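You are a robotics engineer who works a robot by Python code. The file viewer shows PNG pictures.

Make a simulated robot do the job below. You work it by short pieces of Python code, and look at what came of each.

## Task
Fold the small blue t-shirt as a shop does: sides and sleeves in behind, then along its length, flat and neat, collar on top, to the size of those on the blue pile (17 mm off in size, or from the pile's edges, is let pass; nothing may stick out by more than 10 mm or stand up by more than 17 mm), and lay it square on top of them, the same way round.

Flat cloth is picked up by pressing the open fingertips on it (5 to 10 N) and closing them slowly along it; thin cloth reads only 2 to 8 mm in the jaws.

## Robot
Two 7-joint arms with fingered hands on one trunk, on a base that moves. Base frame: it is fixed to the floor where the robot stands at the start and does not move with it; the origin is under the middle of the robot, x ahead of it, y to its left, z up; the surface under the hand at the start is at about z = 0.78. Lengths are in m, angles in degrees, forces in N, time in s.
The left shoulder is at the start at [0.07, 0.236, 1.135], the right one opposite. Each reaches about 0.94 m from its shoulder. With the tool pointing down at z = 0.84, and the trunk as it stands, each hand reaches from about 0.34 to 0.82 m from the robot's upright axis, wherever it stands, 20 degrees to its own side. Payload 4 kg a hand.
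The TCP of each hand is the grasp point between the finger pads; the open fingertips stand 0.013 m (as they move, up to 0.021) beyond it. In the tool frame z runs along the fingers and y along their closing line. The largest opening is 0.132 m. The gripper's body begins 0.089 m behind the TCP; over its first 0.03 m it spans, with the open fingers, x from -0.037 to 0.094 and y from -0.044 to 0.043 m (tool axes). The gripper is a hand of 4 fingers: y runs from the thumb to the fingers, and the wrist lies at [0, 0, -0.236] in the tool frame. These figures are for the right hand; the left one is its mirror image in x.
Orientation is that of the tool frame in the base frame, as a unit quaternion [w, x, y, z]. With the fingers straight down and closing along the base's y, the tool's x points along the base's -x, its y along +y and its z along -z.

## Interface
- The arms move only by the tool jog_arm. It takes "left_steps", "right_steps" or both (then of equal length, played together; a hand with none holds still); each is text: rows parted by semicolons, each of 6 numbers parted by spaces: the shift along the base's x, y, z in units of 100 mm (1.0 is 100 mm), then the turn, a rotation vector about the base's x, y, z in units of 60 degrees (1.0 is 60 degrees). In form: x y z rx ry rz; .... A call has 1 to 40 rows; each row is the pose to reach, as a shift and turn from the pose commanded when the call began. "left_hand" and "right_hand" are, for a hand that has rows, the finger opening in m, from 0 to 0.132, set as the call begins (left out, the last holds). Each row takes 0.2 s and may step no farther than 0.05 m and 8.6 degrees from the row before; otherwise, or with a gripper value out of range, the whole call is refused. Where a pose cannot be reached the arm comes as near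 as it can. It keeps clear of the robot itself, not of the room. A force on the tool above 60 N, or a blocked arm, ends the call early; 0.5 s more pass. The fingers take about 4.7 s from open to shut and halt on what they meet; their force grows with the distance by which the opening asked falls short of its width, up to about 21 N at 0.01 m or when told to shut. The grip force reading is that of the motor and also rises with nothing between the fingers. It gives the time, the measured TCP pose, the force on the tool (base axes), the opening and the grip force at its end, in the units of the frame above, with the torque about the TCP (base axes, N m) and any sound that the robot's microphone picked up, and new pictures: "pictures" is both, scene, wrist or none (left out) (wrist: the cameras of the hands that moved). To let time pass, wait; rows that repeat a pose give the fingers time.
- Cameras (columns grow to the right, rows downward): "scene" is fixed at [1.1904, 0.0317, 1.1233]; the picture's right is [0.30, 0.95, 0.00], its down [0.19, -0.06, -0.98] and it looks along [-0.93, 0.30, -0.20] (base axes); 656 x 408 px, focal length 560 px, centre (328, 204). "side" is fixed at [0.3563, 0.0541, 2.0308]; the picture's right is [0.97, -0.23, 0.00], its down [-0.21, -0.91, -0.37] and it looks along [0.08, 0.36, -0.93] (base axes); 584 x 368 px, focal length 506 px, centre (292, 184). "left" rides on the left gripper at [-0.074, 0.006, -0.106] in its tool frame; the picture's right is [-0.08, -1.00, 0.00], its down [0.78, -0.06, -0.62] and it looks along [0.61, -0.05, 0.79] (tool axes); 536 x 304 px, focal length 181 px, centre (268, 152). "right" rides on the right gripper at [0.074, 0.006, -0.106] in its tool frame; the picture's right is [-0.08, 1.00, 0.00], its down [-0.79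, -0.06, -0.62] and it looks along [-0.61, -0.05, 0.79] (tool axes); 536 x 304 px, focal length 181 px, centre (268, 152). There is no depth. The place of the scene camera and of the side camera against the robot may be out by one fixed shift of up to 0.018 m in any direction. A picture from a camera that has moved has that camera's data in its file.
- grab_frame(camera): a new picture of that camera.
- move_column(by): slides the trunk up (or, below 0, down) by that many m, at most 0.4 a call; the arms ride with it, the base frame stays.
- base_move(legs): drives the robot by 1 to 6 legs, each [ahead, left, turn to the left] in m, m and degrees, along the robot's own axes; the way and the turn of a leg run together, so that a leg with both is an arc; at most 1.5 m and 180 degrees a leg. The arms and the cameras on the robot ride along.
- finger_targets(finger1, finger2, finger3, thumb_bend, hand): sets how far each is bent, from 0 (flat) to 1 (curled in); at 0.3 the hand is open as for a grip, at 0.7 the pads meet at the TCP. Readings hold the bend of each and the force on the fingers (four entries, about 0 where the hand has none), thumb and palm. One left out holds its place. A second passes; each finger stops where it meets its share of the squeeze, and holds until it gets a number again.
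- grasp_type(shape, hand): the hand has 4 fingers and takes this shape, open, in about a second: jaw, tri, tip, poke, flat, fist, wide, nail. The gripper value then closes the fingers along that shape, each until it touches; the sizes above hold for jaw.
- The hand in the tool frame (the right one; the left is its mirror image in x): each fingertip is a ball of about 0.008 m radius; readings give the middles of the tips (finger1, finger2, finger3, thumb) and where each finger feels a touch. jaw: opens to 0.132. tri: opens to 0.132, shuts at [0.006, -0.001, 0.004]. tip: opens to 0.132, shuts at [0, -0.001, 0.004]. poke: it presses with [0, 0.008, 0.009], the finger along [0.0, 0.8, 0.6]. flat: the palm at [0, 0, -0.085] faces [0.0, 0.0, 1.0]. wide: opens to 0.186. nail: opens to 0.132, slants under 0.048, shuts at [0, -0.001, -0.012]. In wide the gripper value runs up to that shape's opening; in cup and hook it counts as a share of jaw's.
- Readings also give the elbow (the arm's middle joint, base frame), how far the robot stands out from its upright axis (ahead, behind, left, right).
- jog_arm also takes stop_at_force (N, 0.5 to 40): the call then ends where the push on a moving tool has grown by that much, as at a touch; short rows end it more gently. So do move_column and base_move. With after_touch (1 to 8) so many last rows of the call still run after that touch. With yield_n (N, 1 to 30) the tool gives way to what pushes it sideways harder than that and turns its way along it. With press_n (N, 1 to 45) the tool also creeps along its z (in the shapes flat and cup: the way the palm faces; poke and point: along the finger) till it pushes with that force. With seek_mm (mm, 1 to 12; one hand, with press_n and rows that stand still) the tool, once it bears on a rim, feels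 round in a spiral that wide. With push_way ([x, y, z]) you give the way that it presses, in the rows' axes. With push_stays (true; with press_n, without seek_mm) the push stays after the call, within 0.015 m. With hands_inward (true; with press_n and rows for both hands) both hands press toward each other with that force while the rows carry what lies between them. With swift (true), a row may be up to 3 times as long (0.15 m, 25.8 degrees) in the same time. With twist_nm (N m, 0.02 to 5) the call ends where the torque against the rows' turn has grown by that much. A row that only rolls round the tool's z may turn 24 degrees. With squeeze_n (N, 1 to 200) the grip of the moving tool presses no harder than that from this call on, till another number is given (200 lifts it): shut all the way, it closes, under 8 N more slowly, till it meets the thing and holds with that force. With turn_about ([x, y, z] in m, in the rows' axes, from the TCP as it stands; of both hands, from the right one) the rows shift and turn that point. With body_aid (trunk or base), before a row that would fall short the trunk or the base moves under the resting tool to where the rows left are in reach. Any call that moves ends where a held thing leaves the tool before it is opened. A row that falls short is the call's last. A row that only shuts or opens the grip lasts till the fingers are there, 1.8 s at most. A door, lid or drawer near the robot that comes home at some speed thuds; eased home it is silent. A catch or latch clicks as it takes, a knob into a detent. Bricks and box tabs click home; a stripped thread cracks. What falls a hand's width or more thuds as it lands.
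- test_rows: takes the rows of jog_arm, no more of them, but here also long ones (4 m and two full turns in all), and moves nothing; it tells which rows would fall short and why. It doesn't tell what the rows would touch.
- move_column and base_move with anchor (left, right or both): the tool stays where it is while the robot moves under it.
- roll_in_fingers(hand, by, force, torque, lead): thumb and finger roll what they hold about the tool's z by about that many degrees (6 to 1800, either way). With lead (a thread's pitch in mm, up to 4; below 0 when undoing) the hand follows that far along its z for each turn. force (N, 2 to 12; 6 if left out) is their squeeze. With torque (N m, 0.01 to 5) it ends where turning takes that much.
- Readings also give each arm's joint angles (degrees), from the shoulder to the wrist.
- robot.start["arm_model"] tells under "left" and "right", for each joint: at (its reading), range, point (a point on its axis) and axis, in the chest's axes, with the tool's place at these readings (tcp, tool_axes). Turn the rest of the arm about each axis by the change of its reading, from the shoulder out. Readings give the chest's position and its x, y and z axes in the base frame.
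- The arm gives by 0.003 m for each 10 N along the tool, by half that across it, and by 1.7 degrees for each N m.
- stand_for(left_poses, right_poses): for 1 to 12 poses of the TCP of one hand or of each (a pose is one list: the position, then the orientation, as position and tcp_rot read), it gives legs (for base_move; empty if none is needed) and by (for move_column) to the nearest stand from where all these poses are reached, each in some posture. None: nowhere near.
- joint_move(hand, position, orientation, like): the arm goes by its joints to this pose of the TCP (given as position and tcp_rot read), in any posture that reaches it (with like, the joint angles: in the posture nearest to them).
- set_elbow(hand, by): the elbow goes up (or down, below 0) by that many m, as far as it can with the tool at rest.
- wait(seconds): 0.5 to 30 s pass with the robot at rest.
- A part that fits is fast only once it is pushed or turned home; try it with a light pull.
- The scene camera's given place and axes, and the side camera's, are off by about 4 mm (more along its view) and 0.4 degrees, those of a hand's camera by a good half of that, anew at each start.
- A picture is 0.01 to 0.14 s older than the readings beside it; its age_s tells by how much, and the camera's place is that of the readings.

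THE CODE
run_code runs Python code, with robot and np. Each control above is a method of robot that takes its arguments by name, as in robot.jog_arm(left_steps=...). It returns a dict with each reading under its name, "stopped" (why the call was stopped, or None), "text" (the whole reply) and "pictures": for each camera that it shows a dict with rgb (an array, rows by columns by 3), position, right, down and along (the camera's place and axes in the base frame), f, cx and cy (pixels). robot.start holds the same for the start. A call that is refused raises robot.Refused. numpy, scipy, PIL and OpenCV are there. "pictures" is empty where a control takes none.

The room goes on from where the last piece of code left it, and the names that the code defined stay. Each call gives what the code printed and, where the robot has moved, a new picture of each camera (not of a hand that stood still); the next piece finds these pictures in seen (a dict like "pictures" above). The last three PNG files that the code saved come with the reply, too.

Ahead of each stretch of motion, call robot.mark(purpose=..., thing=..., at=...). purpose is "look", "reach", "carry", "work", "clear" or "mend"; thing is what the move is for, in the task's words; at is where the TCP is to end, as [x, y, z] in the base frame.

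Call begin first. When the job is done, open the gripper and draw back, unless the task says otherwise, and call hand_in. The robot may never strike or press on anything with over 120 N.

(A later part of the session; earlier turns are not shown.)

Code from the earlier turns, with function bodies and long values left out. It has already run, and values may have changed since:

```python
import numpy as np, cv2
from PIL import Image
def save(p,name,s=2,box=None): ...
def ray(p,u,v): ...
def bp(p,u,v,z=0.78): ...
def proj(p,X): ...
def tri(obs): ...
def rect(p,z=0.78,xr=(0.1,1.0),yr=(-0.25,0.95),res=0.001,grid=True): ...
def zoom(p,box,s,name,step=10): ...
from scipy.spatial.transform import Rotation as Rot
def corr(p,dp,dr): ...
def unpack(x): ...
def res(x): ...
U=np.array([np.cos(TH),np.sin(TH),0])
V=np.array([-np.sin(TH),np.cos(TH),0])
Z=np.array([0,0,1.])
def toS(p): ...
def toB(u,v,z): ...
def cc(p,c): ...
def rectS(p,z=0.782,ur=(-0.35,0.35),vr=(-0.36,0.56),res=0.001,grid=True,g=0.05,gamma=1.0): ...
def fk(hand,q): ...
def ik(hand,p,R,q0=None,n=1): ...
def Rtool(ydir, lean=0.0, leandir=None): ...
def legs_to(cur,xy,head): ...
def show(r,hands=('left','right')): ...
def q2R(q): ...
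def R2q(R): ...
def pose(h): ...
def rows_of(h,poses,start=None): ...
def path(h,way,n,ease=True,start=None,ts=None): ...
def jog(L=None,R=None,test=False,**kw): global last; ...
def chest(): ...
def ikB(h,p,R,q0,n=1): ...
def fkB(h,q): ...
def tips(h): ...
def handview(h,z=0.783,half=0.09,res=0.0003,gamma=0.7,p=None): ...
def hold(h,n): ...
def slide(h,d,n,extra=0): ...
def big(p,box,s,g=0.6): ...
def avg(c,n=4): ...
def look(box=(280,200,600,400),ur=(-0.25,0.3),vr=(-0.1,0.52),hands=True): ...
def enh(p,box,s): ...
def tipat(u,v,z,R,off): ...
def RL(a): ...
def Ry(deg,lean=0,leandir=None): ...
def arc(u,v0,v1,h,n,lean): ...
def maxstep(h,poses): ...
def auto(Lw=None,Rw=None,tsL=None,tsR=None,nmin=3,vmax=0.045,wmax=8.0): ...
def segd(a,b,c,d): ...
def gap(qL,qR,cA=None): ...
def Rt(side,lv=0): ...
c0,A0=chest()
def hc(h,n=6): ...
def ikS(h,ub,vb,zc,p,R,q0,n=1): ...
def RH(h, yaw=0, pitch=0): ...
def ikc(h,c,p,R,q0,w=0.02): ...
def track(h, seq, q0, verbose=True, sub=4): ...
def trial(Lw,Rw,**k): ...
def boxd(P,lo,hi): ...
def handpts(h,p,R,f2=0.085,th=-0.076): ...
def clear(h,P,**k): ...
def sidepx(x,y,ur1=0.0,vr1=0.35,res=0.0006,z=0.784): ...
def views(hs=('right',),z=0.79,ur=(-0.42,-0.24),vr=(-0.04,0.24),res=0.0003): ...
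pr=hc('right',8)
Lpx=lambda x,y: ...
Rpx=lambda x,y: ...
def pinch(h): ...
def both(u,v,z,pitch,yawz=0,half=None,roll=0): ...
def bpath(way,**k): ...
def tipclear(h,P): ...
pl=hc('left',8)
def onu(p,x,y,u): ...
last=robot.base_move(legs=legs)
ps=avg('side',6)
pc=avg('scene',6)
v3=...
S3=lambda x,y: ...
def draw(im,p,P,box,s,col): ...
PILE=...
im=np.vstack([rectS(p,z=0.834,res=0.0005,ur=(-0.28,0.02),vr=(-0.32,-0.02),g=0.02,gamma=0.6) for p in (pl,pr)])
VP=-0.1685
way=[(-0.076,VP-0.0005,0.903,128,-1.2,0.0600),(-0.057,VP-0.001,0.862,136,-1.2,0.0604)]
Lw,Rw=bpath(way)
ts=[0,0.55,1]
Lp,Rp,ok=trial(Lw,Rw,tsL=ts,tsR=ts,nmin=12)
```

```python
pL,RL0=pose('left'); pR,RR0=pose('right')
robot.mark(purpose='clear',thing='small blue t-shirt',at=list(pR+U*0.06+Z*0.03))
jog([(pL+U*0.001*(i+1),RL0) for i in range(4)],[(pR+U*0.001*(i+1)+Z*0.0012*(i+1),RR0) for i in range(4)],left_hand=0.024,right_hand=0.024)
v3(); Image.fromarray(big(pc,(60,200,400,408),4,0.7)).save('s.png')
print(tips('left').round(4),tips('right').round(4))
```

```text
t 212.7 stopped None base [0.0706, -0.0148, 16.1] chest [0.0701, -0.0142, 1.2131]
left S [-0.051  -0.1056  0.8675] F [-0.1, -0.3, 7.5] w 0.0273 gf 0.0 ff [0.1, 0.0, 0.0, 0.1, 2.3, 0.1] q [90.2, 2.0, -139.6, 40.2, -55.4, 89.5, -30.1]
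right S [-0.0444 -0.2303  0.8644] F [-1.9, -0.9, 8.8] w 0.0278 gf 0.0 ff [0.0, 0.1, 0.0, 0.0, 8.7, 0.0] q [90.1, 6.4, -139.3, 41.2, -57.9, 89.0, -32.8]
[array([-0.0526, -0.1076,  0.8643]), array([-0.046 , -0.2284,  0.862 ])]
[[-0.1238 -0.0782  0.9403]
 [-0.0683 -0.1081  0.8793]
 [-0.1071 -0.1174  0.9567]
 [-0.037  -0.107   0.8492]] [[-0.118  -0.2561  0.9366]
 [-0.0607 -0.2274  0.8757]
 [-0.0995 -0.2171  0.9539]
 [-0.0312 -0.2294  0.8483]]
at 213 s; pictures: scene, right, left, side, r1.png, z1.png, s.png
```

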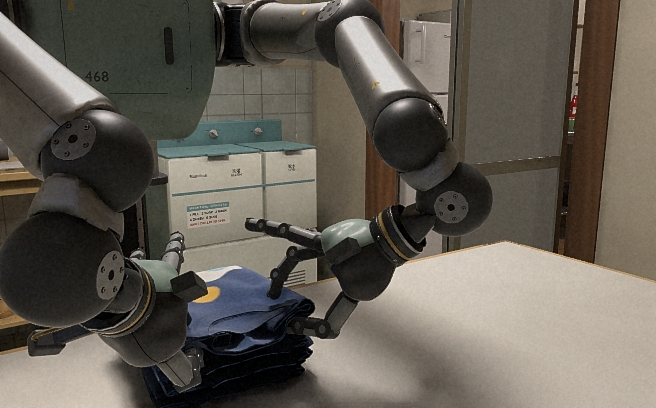

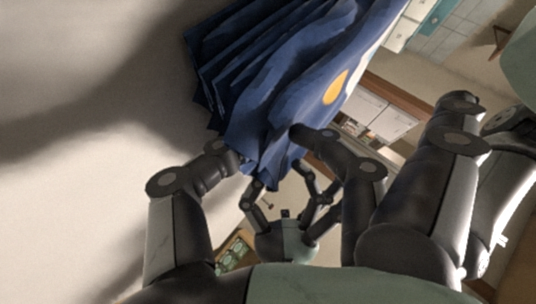

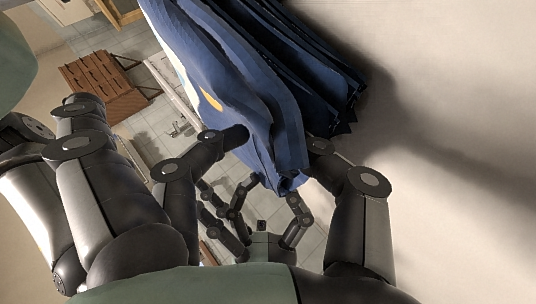

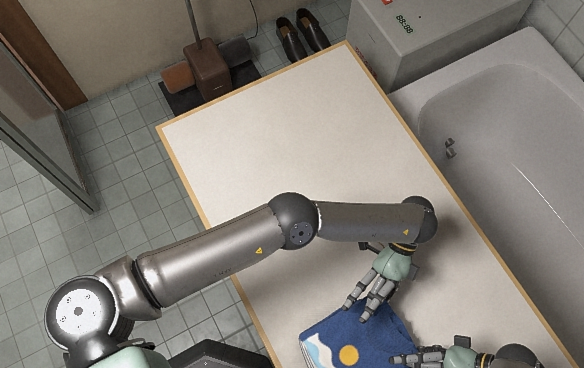

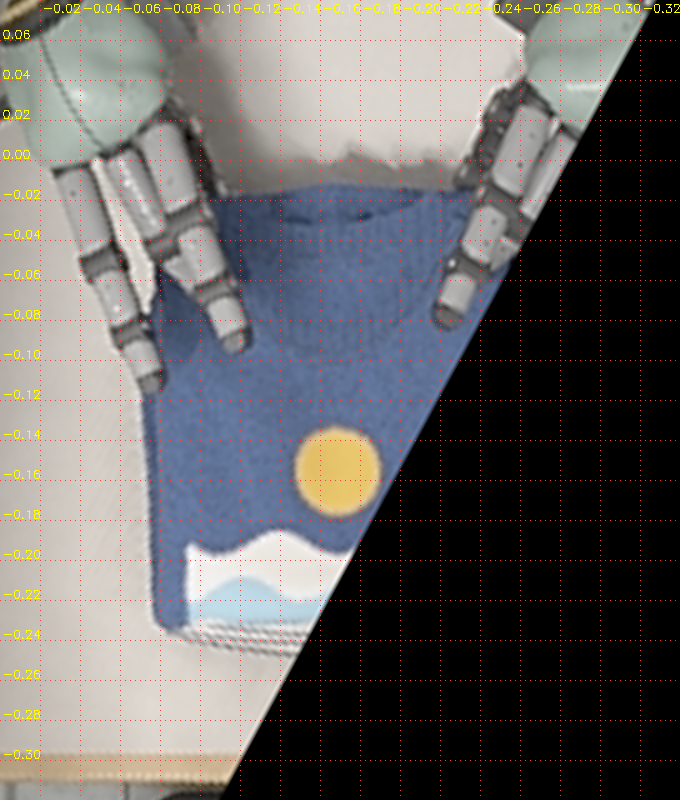

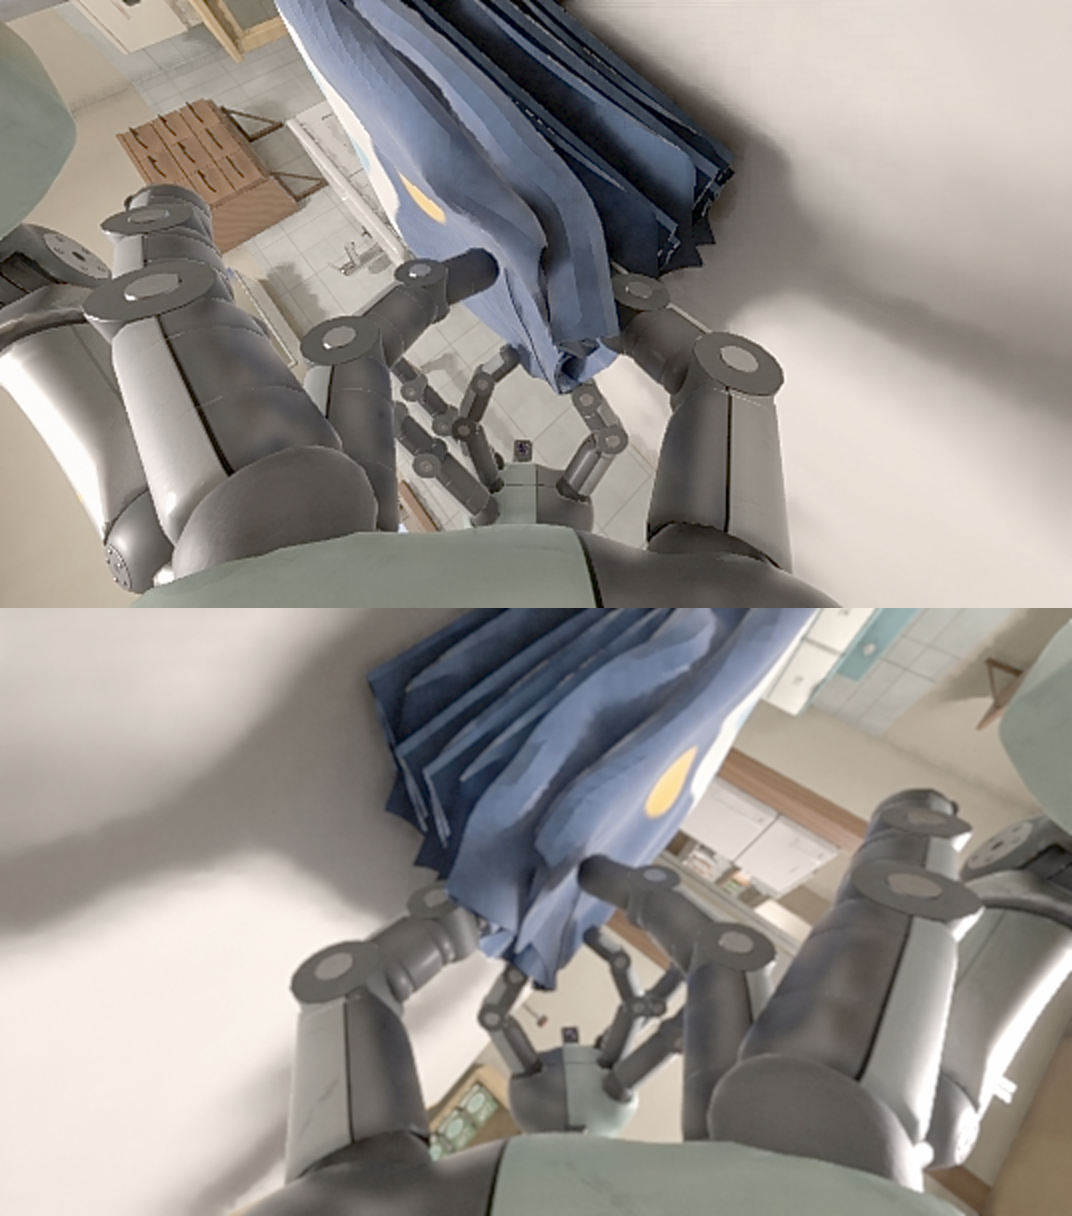

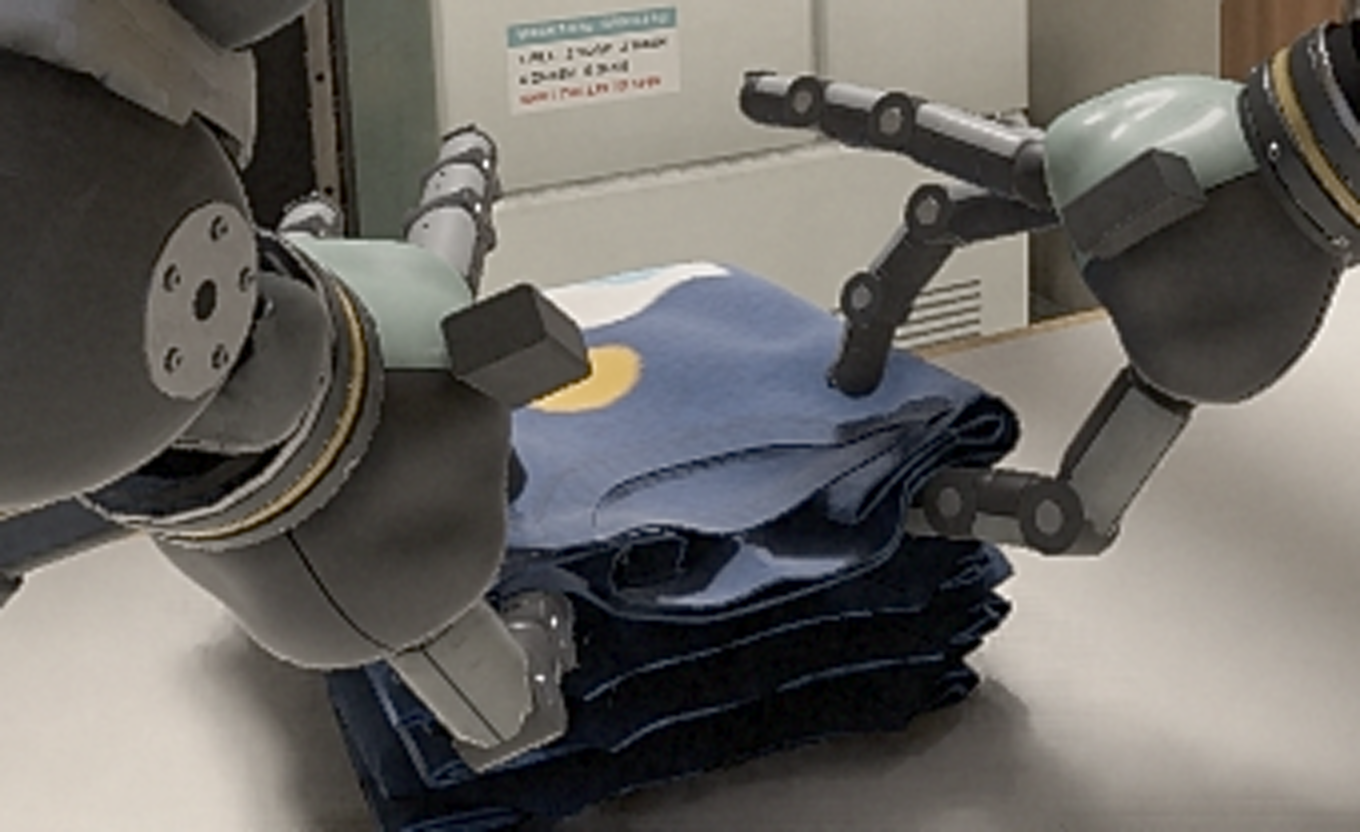

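```python
pL,RL0=pose('left'); pR,RR0=pose('right')
def rp(a): return Rot.from_rotvec(V*np.radians(a)).as_matrix()
Lw=[(pL+Z*0.0045,RL0),(pL+Z*0.006+U*0.022+V*0.006,rp(-3)@RL0),(pL+Z*0.010+U*0.048+V*0.016,rp(-8)@RL0)]
Rw=[(pR+Z*0.008,RR0),(pR+Z*0.0095+U*0.020-V*0.006,rp(-3)@RR0),(pR+Z*0.0135+U*0.044-V*0.016,rp(-8)@RR0)]
ts=[0,0.28,0.64,1]
Lp,Rp,ok=trial(Lw,Rw,tsL=ts,tsR=ts,nmin=9)
if ok:
    jog(Lp,Rp)
    v3(); Image.fromarray(big(pc,(60,200,400,408),4,0.7)).save('s.png')
    print(tips('left').round(4),tips('right').round(4))
```

```text
9 ['every row is in reach']
t 215.5 stopped None base [0.0706, -0.0148, 16.1] chest [0.0714, -0.0138, 1.2127]
left S [-0.0028 -0.09    0.8765] F [0.6, -0.8, 4.8] w 0.0243 gf 0.0 ff [0.1, 0.0, 0.0, 0.0, 0.1, 0.1] q [90.9, 1.4, -143.1, 34.0, -45.9, 90.4, -26.1]
right S [-0.0018 -0.2472  0.8748] F [-0.4, -0.1, 0.0] w 0.024 gf 0.0 ff [0.1, 0.0, 0.0, 0.0, 0.0, 0.0] q [91.3, 5.7, -142.0, 35.5, -54.1, 89.3, -34.1]
[array([-0.0043, -0.0926,  0.8733]), array([-0.0027, -0.2446,  0.8709])]
[[-0.0844 -0.0622  0.939 ]
 [-0.0215 -0.0924  0.886 ]
 [-0.0701 -0.1014  0.9575]
 [ 0.013  -0.0928  0.8607]] [[-0.0846 -0.2731  0.9362]
 [-0.0195 -0.2443  0.8838]
 [-0.0687 -0.234   0.9559]
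 [ 0.0142 -0.2448  0.8581]]
at 216 s; pictures: scene, right, left, side, r1.png, z1.png, s.png
```

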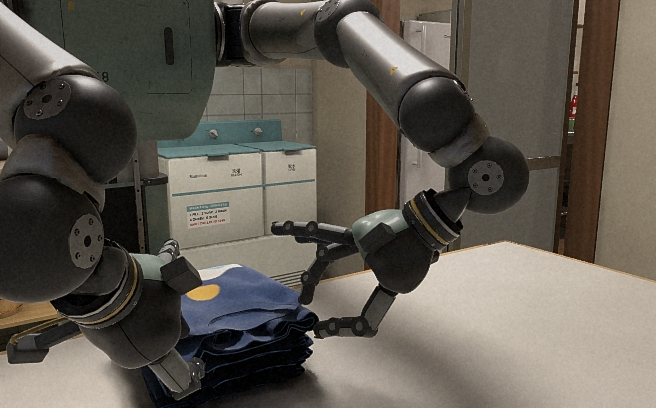

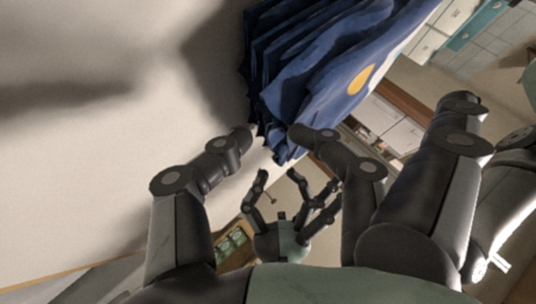

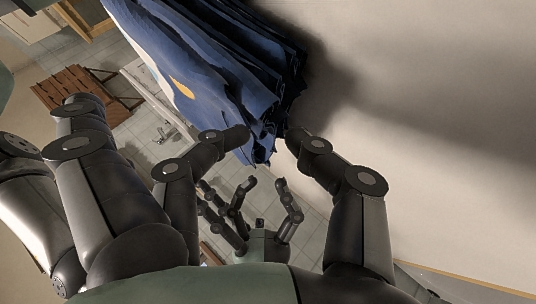

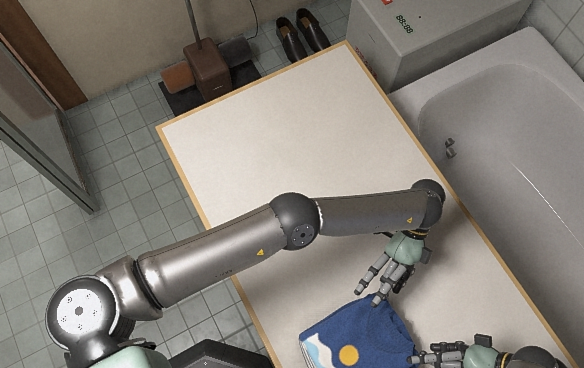

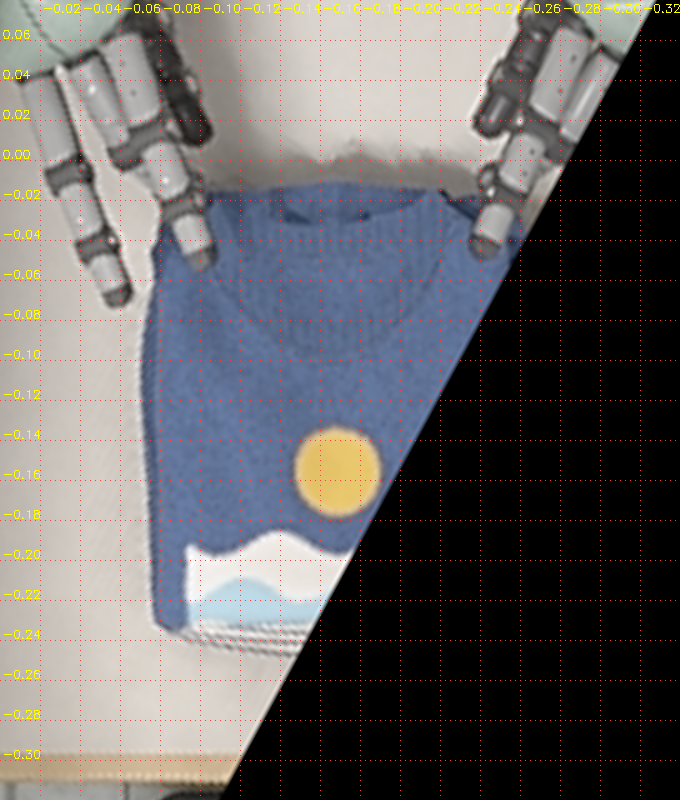

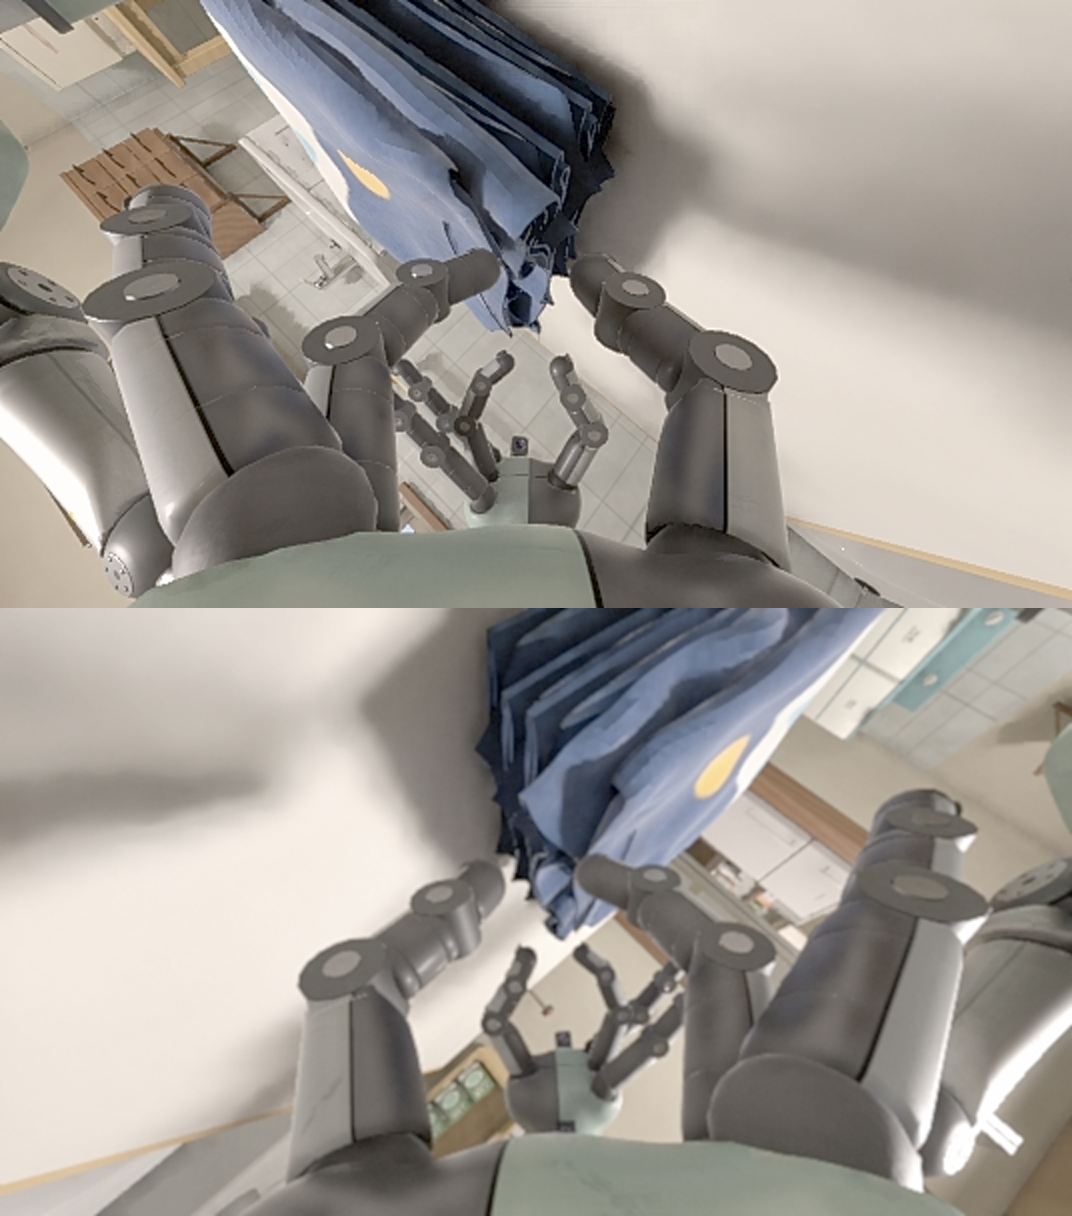

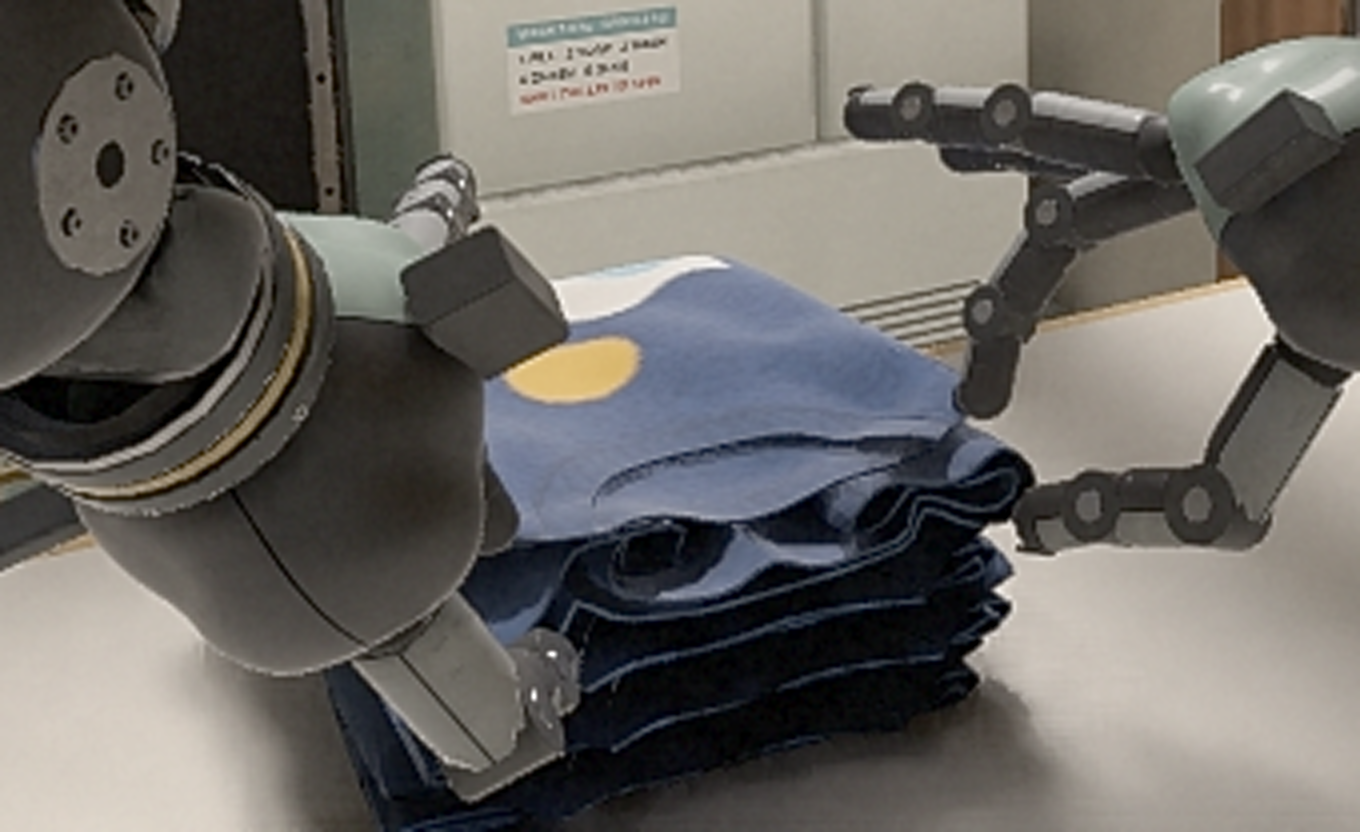

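```python
A1=dict(pl=pl,pr=pr,pc=pc,ps=ps)
pL,RL0=pose('left'); pR,RR0=pose('right')
Lw=[(pL+Z*0.025+V*0.012,rp(-8)@RL0),(toB(-0.03,-0.035,0.94),RH('left',32,100))]
Rw=[(pR+Z*0.025-V*0.012,rp(-8)@RR0),(toB(-0.03,-0.30,0.94),RH('right',32,100))]
Lp,Rp,ok=trial(Lw,Rw,nmin=7)
if ok:
    robot.mark(purpose='clear',thing='small blue t-shirt',at=list(Rw[-1][0]))
    jog(Lp,Rp)
    v3(); pc=avg('scene',12); Image.fromarray(big(pc,(100,240,340,408),6,0.55)).save('s.png')
```

```text
7 ['every row is in reach']
t 217.5 stopped None base [0.0707, -0.0148, 16.1] chest [0.0713, -0.014, 1.2122]
left S [-0.0292 -0.0352  0.9402] F [2.0, -1.3, 3.4] w 0.0243 gf 0.0 ff [0.1, 0.0, 0.1, 0.0, 0.0, 0.1] q [102.1, 38.8, -110.2, 87.3, -55.9, 37.1, -30.4]
right S [-0.0299 -0.3005  0.9395] F [0.0, 0.5, 0.0] w 0.024 gf 0.1 ff [0.0, 0.1, 0.0, 0.0, 0.0, 0.0] q [99.4, 43.0, -105.0, 87.0, -63.1, 35.5, -35.8]
[array([-0.029 , -0.0379,  0.9367]), array([-0.0289, -0.2979,  0.9356])]
at 217 s; pictures: scene, right, left, side, r1.png, z1.png, s.png
```

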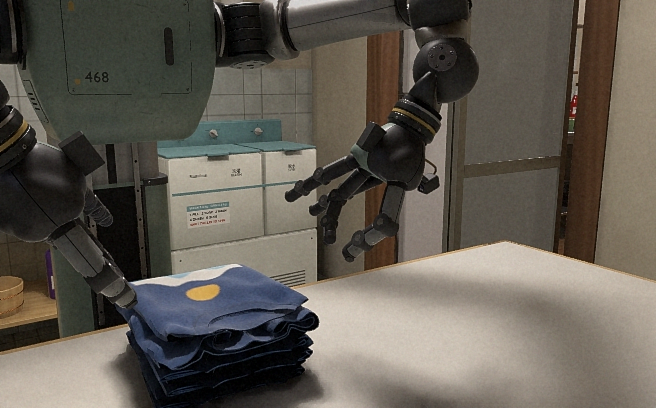

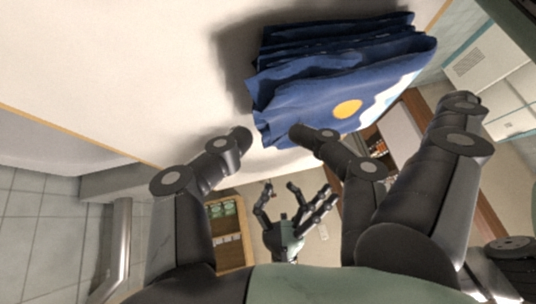

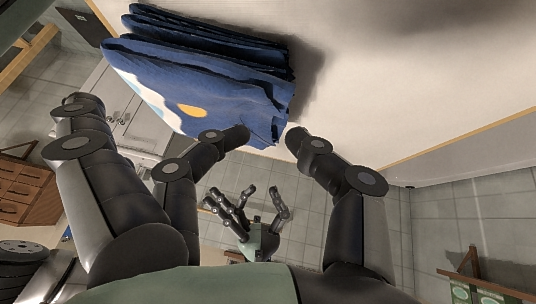

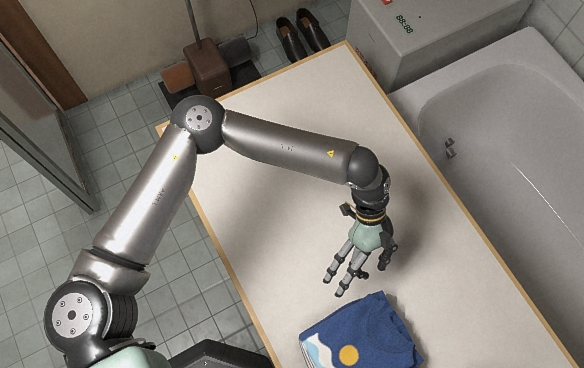

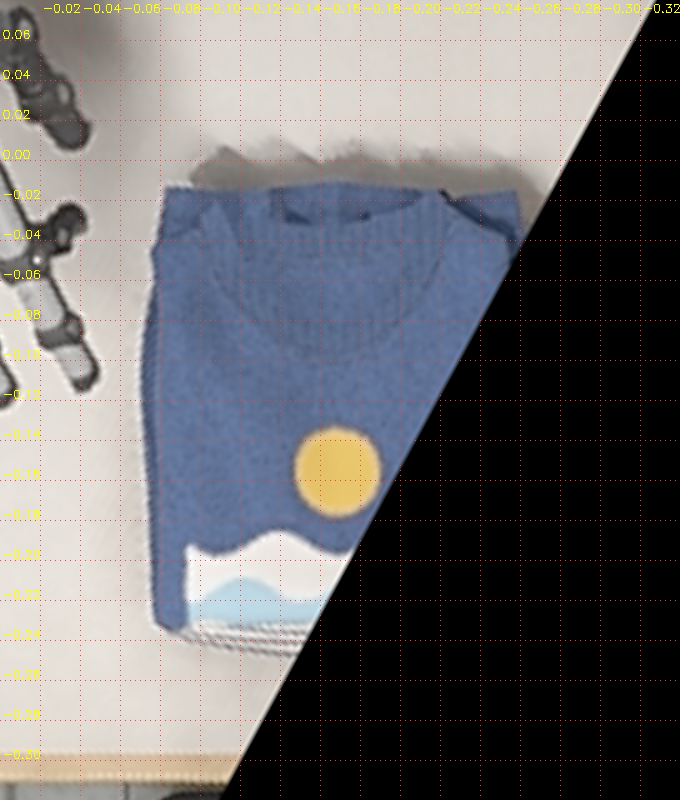

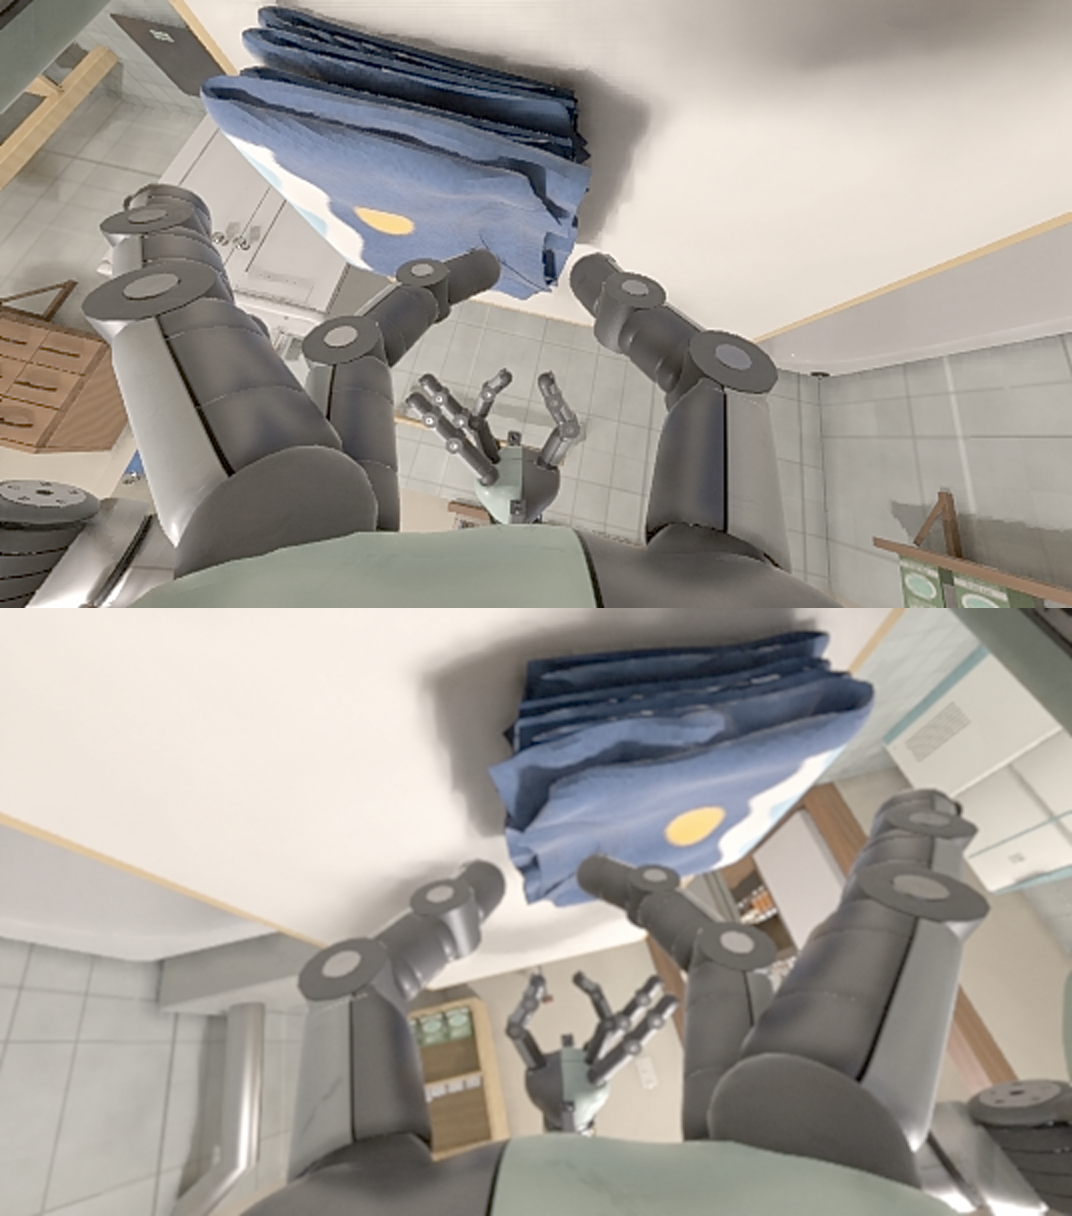

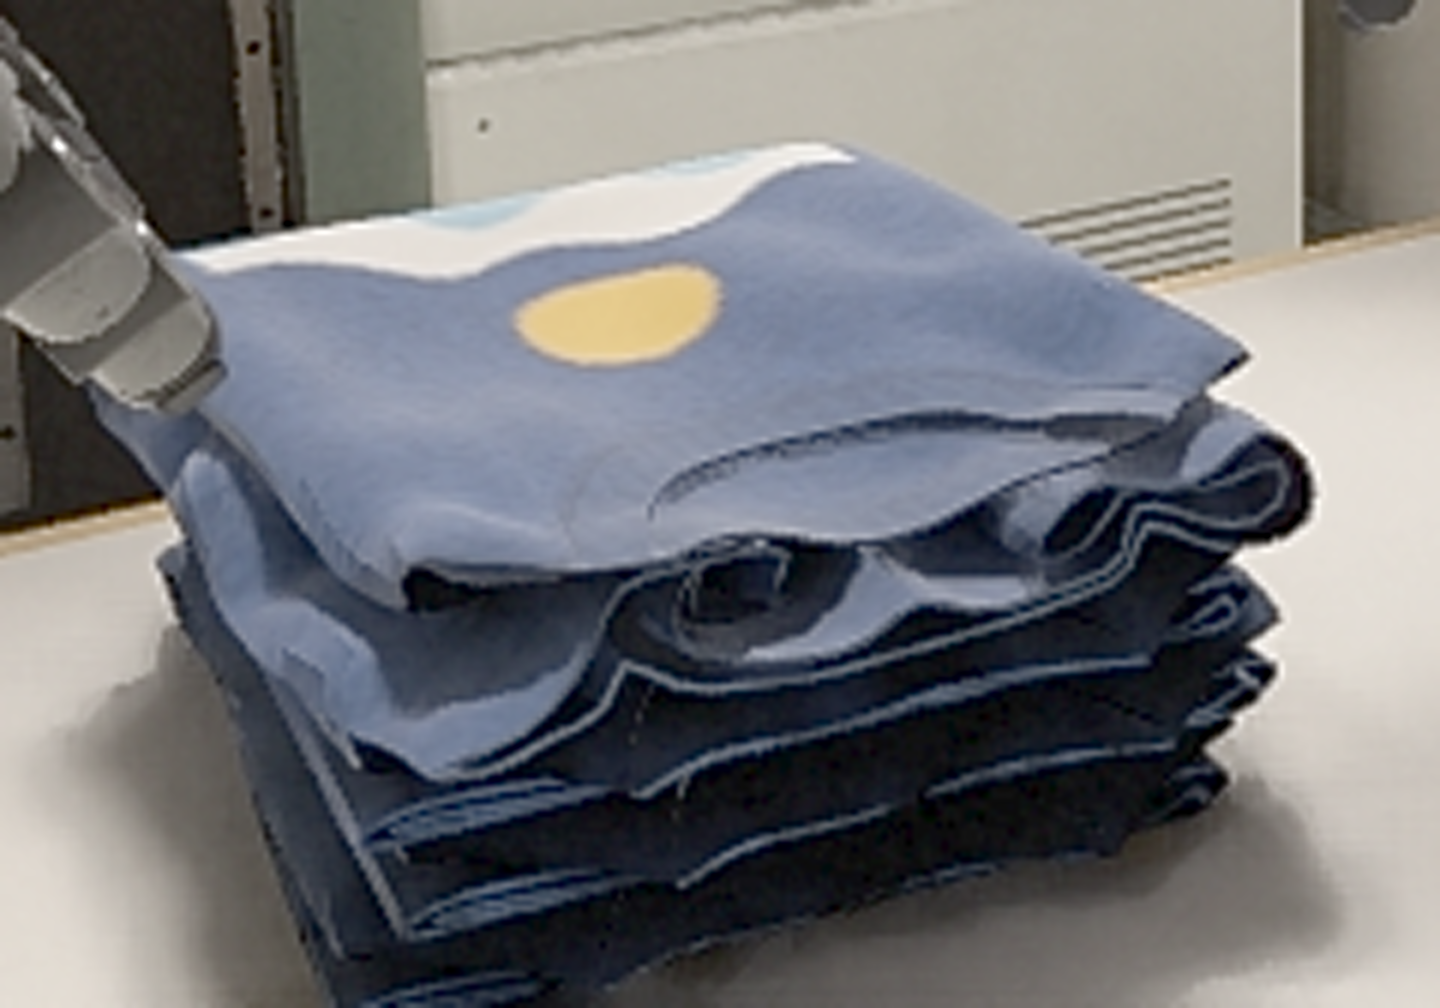

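```python
ps=avg('side',12); pl=hc('left',12); pr=hc('right',12)
SC=lambda x,y:(pc,100+x/6,240+y/6)
SD=lambda x,y:(ps,*proj(ps,toB(0.08-y*0.0005,-x*0.0005,0.845)))
for nm,a,b in [('sun',(618,315),(338,471)),('neck L',(1170,418),(208,196)),('shoulder L',(1250,355),(158,240)),('neck R',(585,575),(440,190)),('shoulder R',(405,572),(517,238)),('hem R',(435,780),(517,191)),('hem L',(1300,470),(166,186)),('print L',(858,158),(187,545)),('cloud notch',(470,277),(335,553)),('front neckline',(800,432),(328,303))]:
    X,e=tri([SC(*a),SD(*b)]); print(nm,toS(X).round(4),e)
p0=A0 if False else None
Image.fromarray(np.rot90(zoom(dict(pl,rgb=big(pl,(0,0,536,304),1,0.5)),(90,0,310,160),6,None,10),0)).save('a.png')
Image.fromarray(np.rot90(zoom(dict(pr,rgb=big(pr,(0,0,536,304),1,0.5)),(230,0,450,160),6,None,10),0)).save('b.png')
Image.fromarray(rectS(ps,z=0.865,res=0.0003,ur=(-0.27,0.02),vr=(-0.29,-0.05),g=0.02,gamma=0.7)).save('r1.png')
```

```text
sun [-0.1573 -0.1682  0.8619] [array([-0.6,  0.1]), array([-0.1, -0.3])]
neck L [-0.0249 -0.1068  0.8704] [array([ 1.5, -0.2]), array([0.1, 0.8])]
shoulder L [-0.045  -0.0798  0.8701] [array([-0.9,  0.2]), array([-0. , -0.5])]
neck R [-0.022  -0.222   0.8695] [array([ 3.3, -0.4]), array([0.4, 1.6])]
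shoulder R [-0.0433 -0.2533  0.869 ] [array([-3.5,  0.4]), array([-0.5, -1.6])]
hem R [-0.0149 -0.257   0.8443] [array([-1.7,  0.3]), array([-0.2, -0.7])]
hem L [-0.0163 -0.0844  0.8573] [array([ 0.5, -0.1]), array([0. , 0.3])]
print L [-0.1947 -0.0945  0.8733] [array([-0.6,  0.1]), array([-0. , -0.3])]
cloud notch [-0.2004 -0.1758  0.8601] [array([ 6.7, -0.7]), array([0.9, 4.2])]
front neckline [-0.0747 -0.1633  0.863 ] [array([-0.6,  0.1]), array([-0.1, -0.3])]
at 217 s; pictures: a.png, b.png, r1.png
```

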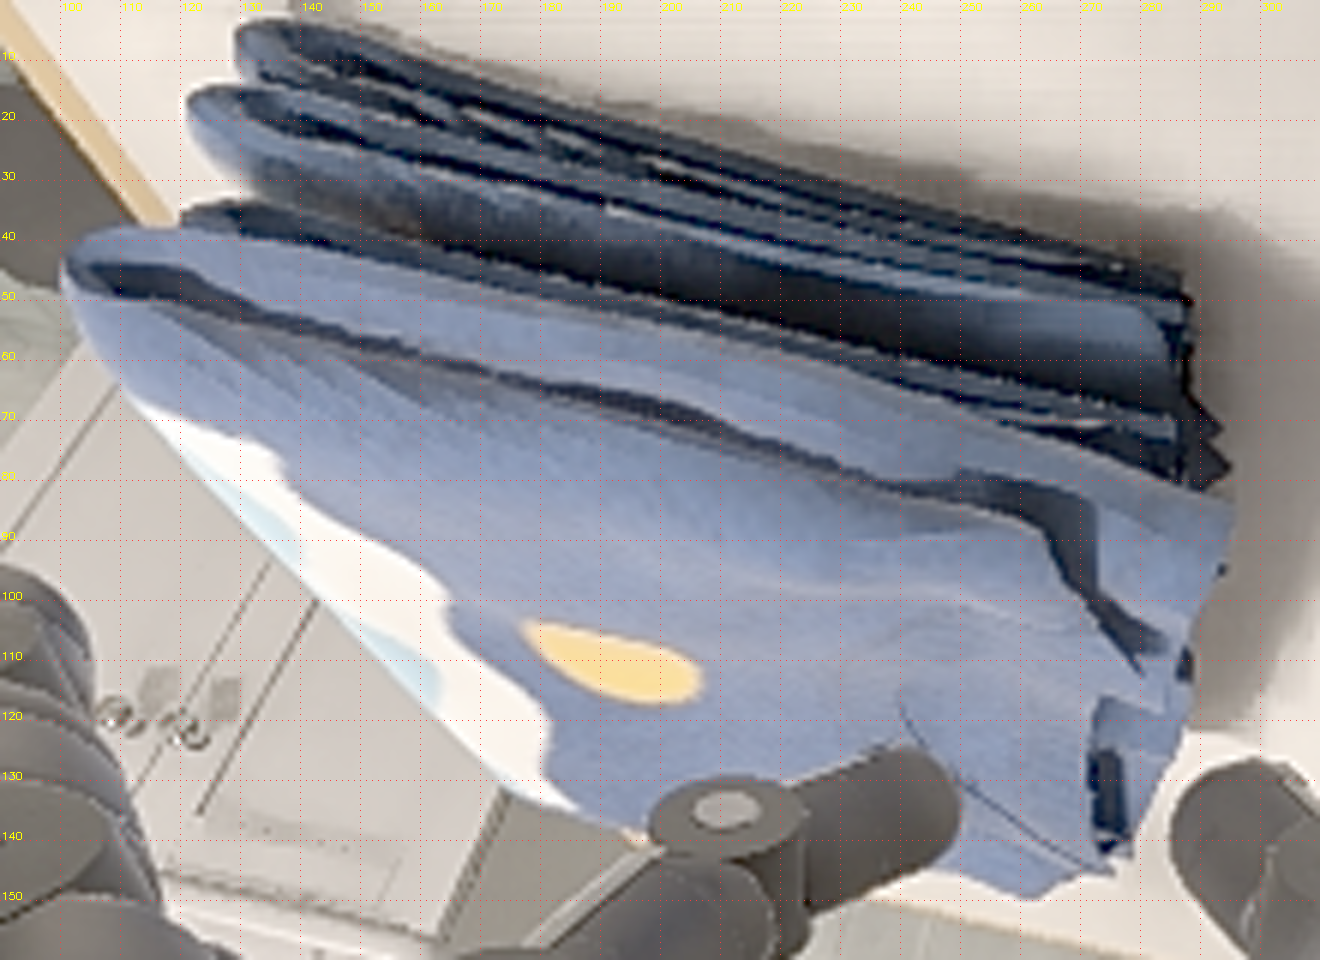

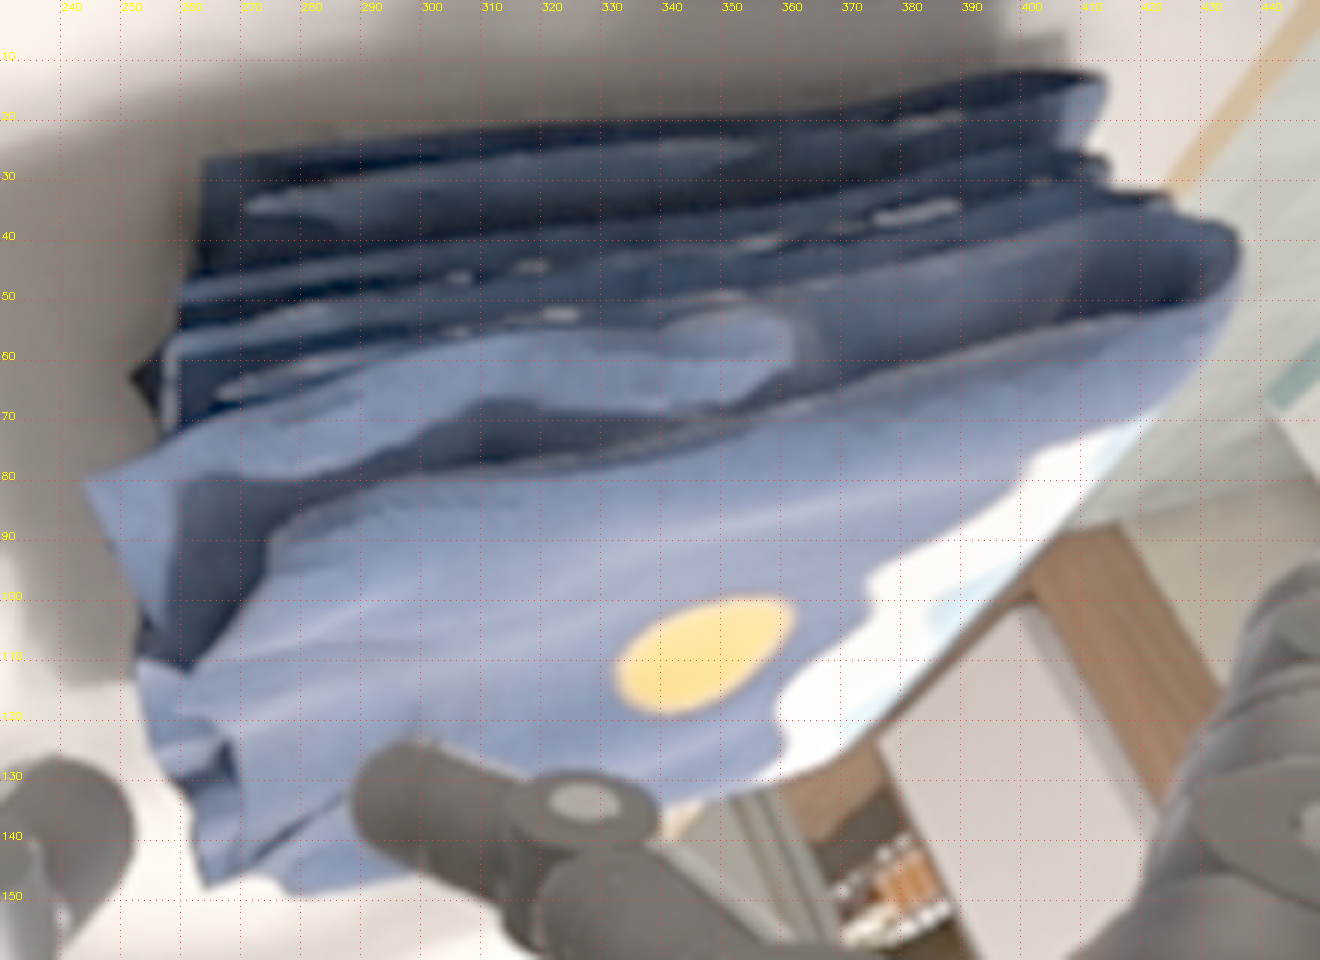

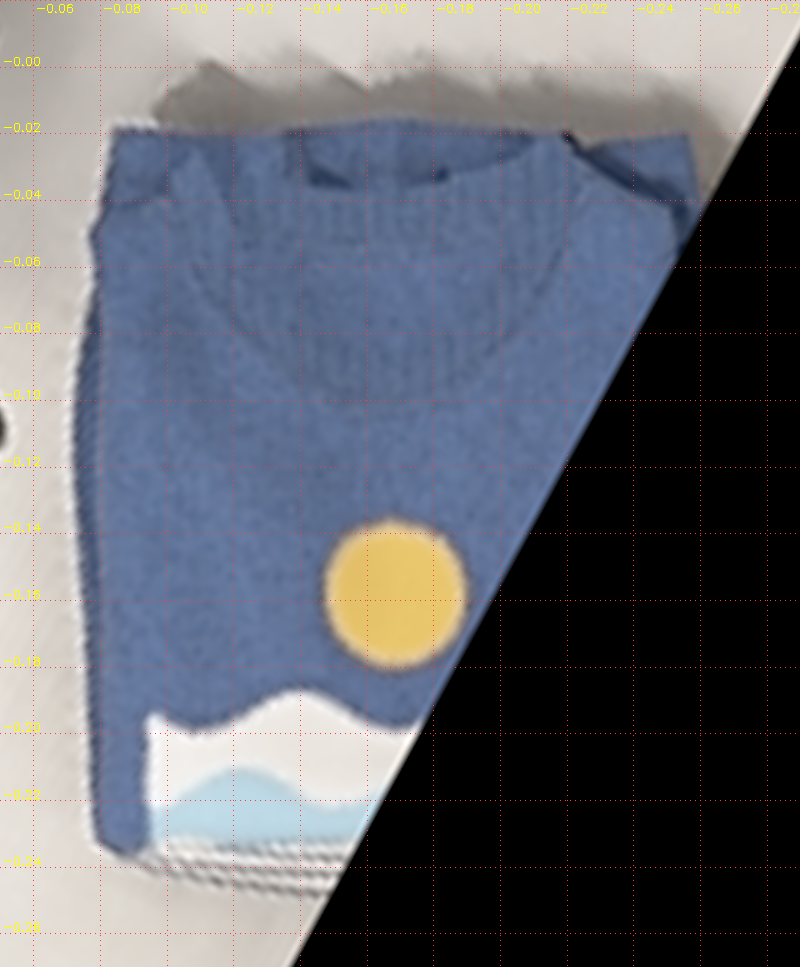

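```python
def onv(p,x,y,v):
    o,d=ray(p,x,y); return toS(o+d*((v-toS(o)[1])/(d@V)))
def sil(pc,cols=range(128,312,8)):
    im=pc['rgb'].astype(float); out=[]
    return out
for x,y in [(180,252),(300,230),(450,203),(600,174),(720,152),(820,142)]:
    print('ridge',onu(pc,*SC(x,y)[1:],-0.215).round(4))
for x,y in [(870,152),(960,200),(1050,248),(1150,295),(1250,353)]:
    print('left side',onv(pc,*SC(x,y)[1:],-0.086).round(4))
print('roll top',onu(pc,*SC(745,535)[1:],-0.03).round(4),'roll eye',onu(pc,*SC(735,590)[1:],-0.016).round(4),'hem mid',onu(pc,*SC(800,680)[1:],-0.012).round(4))
pc=avg('scene',24)
im=pc['rgb'][315:385,150:330].astype(float); im=(np.clip(im/110,0,1)**0.5*255).astype(np.uint8)
Image.fromarray(cv2.resize(im,None,fx=8,fy=8,interpolation=cv2.INTER_CUBIC)).save('s.png')
B0=dict(pc=pc,ps=ps,pl=pl,pr=pr)
def tw(u,zb,half=0.067,pitch=90,vc=-0.165):
    out=[]
    for h,s in(('left',1),('right',-1)):
        R=RH(h,32,pitch); ft=np.array(last[h+'_fingertips']); off=(ft[1]+ft[3])/2
        out.append((toB(u,vc+s*half,zb+0.008)-R@off,R))
    return out
a=tw(-0.14,0.915,0.10,94); b=tw(-0.20,0.882)
Lp,Rp,ok=trial([a[0],b[0]],[a[1],b[1]],nmin=8)
```

```text
ridge [-0.215  -0.2426  0.8738]
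ridge [-0.215  -0.2171  0.8738]
ridge [-0.215  -0.1837  0.8736]
ridge [-0.215  -0.1487  0.8739]
ridge [-0.215  -0.1193  0.8739]
ridge [-0.215  -0.094   0.8718]
left side [-0.2045 -0.086   0.8707]
left side [-0.1575 -0.086   0.872 ]
left side [-0.1148 -0.086   0.8733]
left side [-0.0717 -0.086   0.8759]
left side [-0.0327 -0.086   0.876 ]
roll top [-0.03  -0.193  0.866] roll eye [-0.016  -0.201   0.8631] hem mid [-0.012  -0.1914  0.8452]
8 ['every row is in reach']
at 217 s; pictures: scene, side, s.png
```

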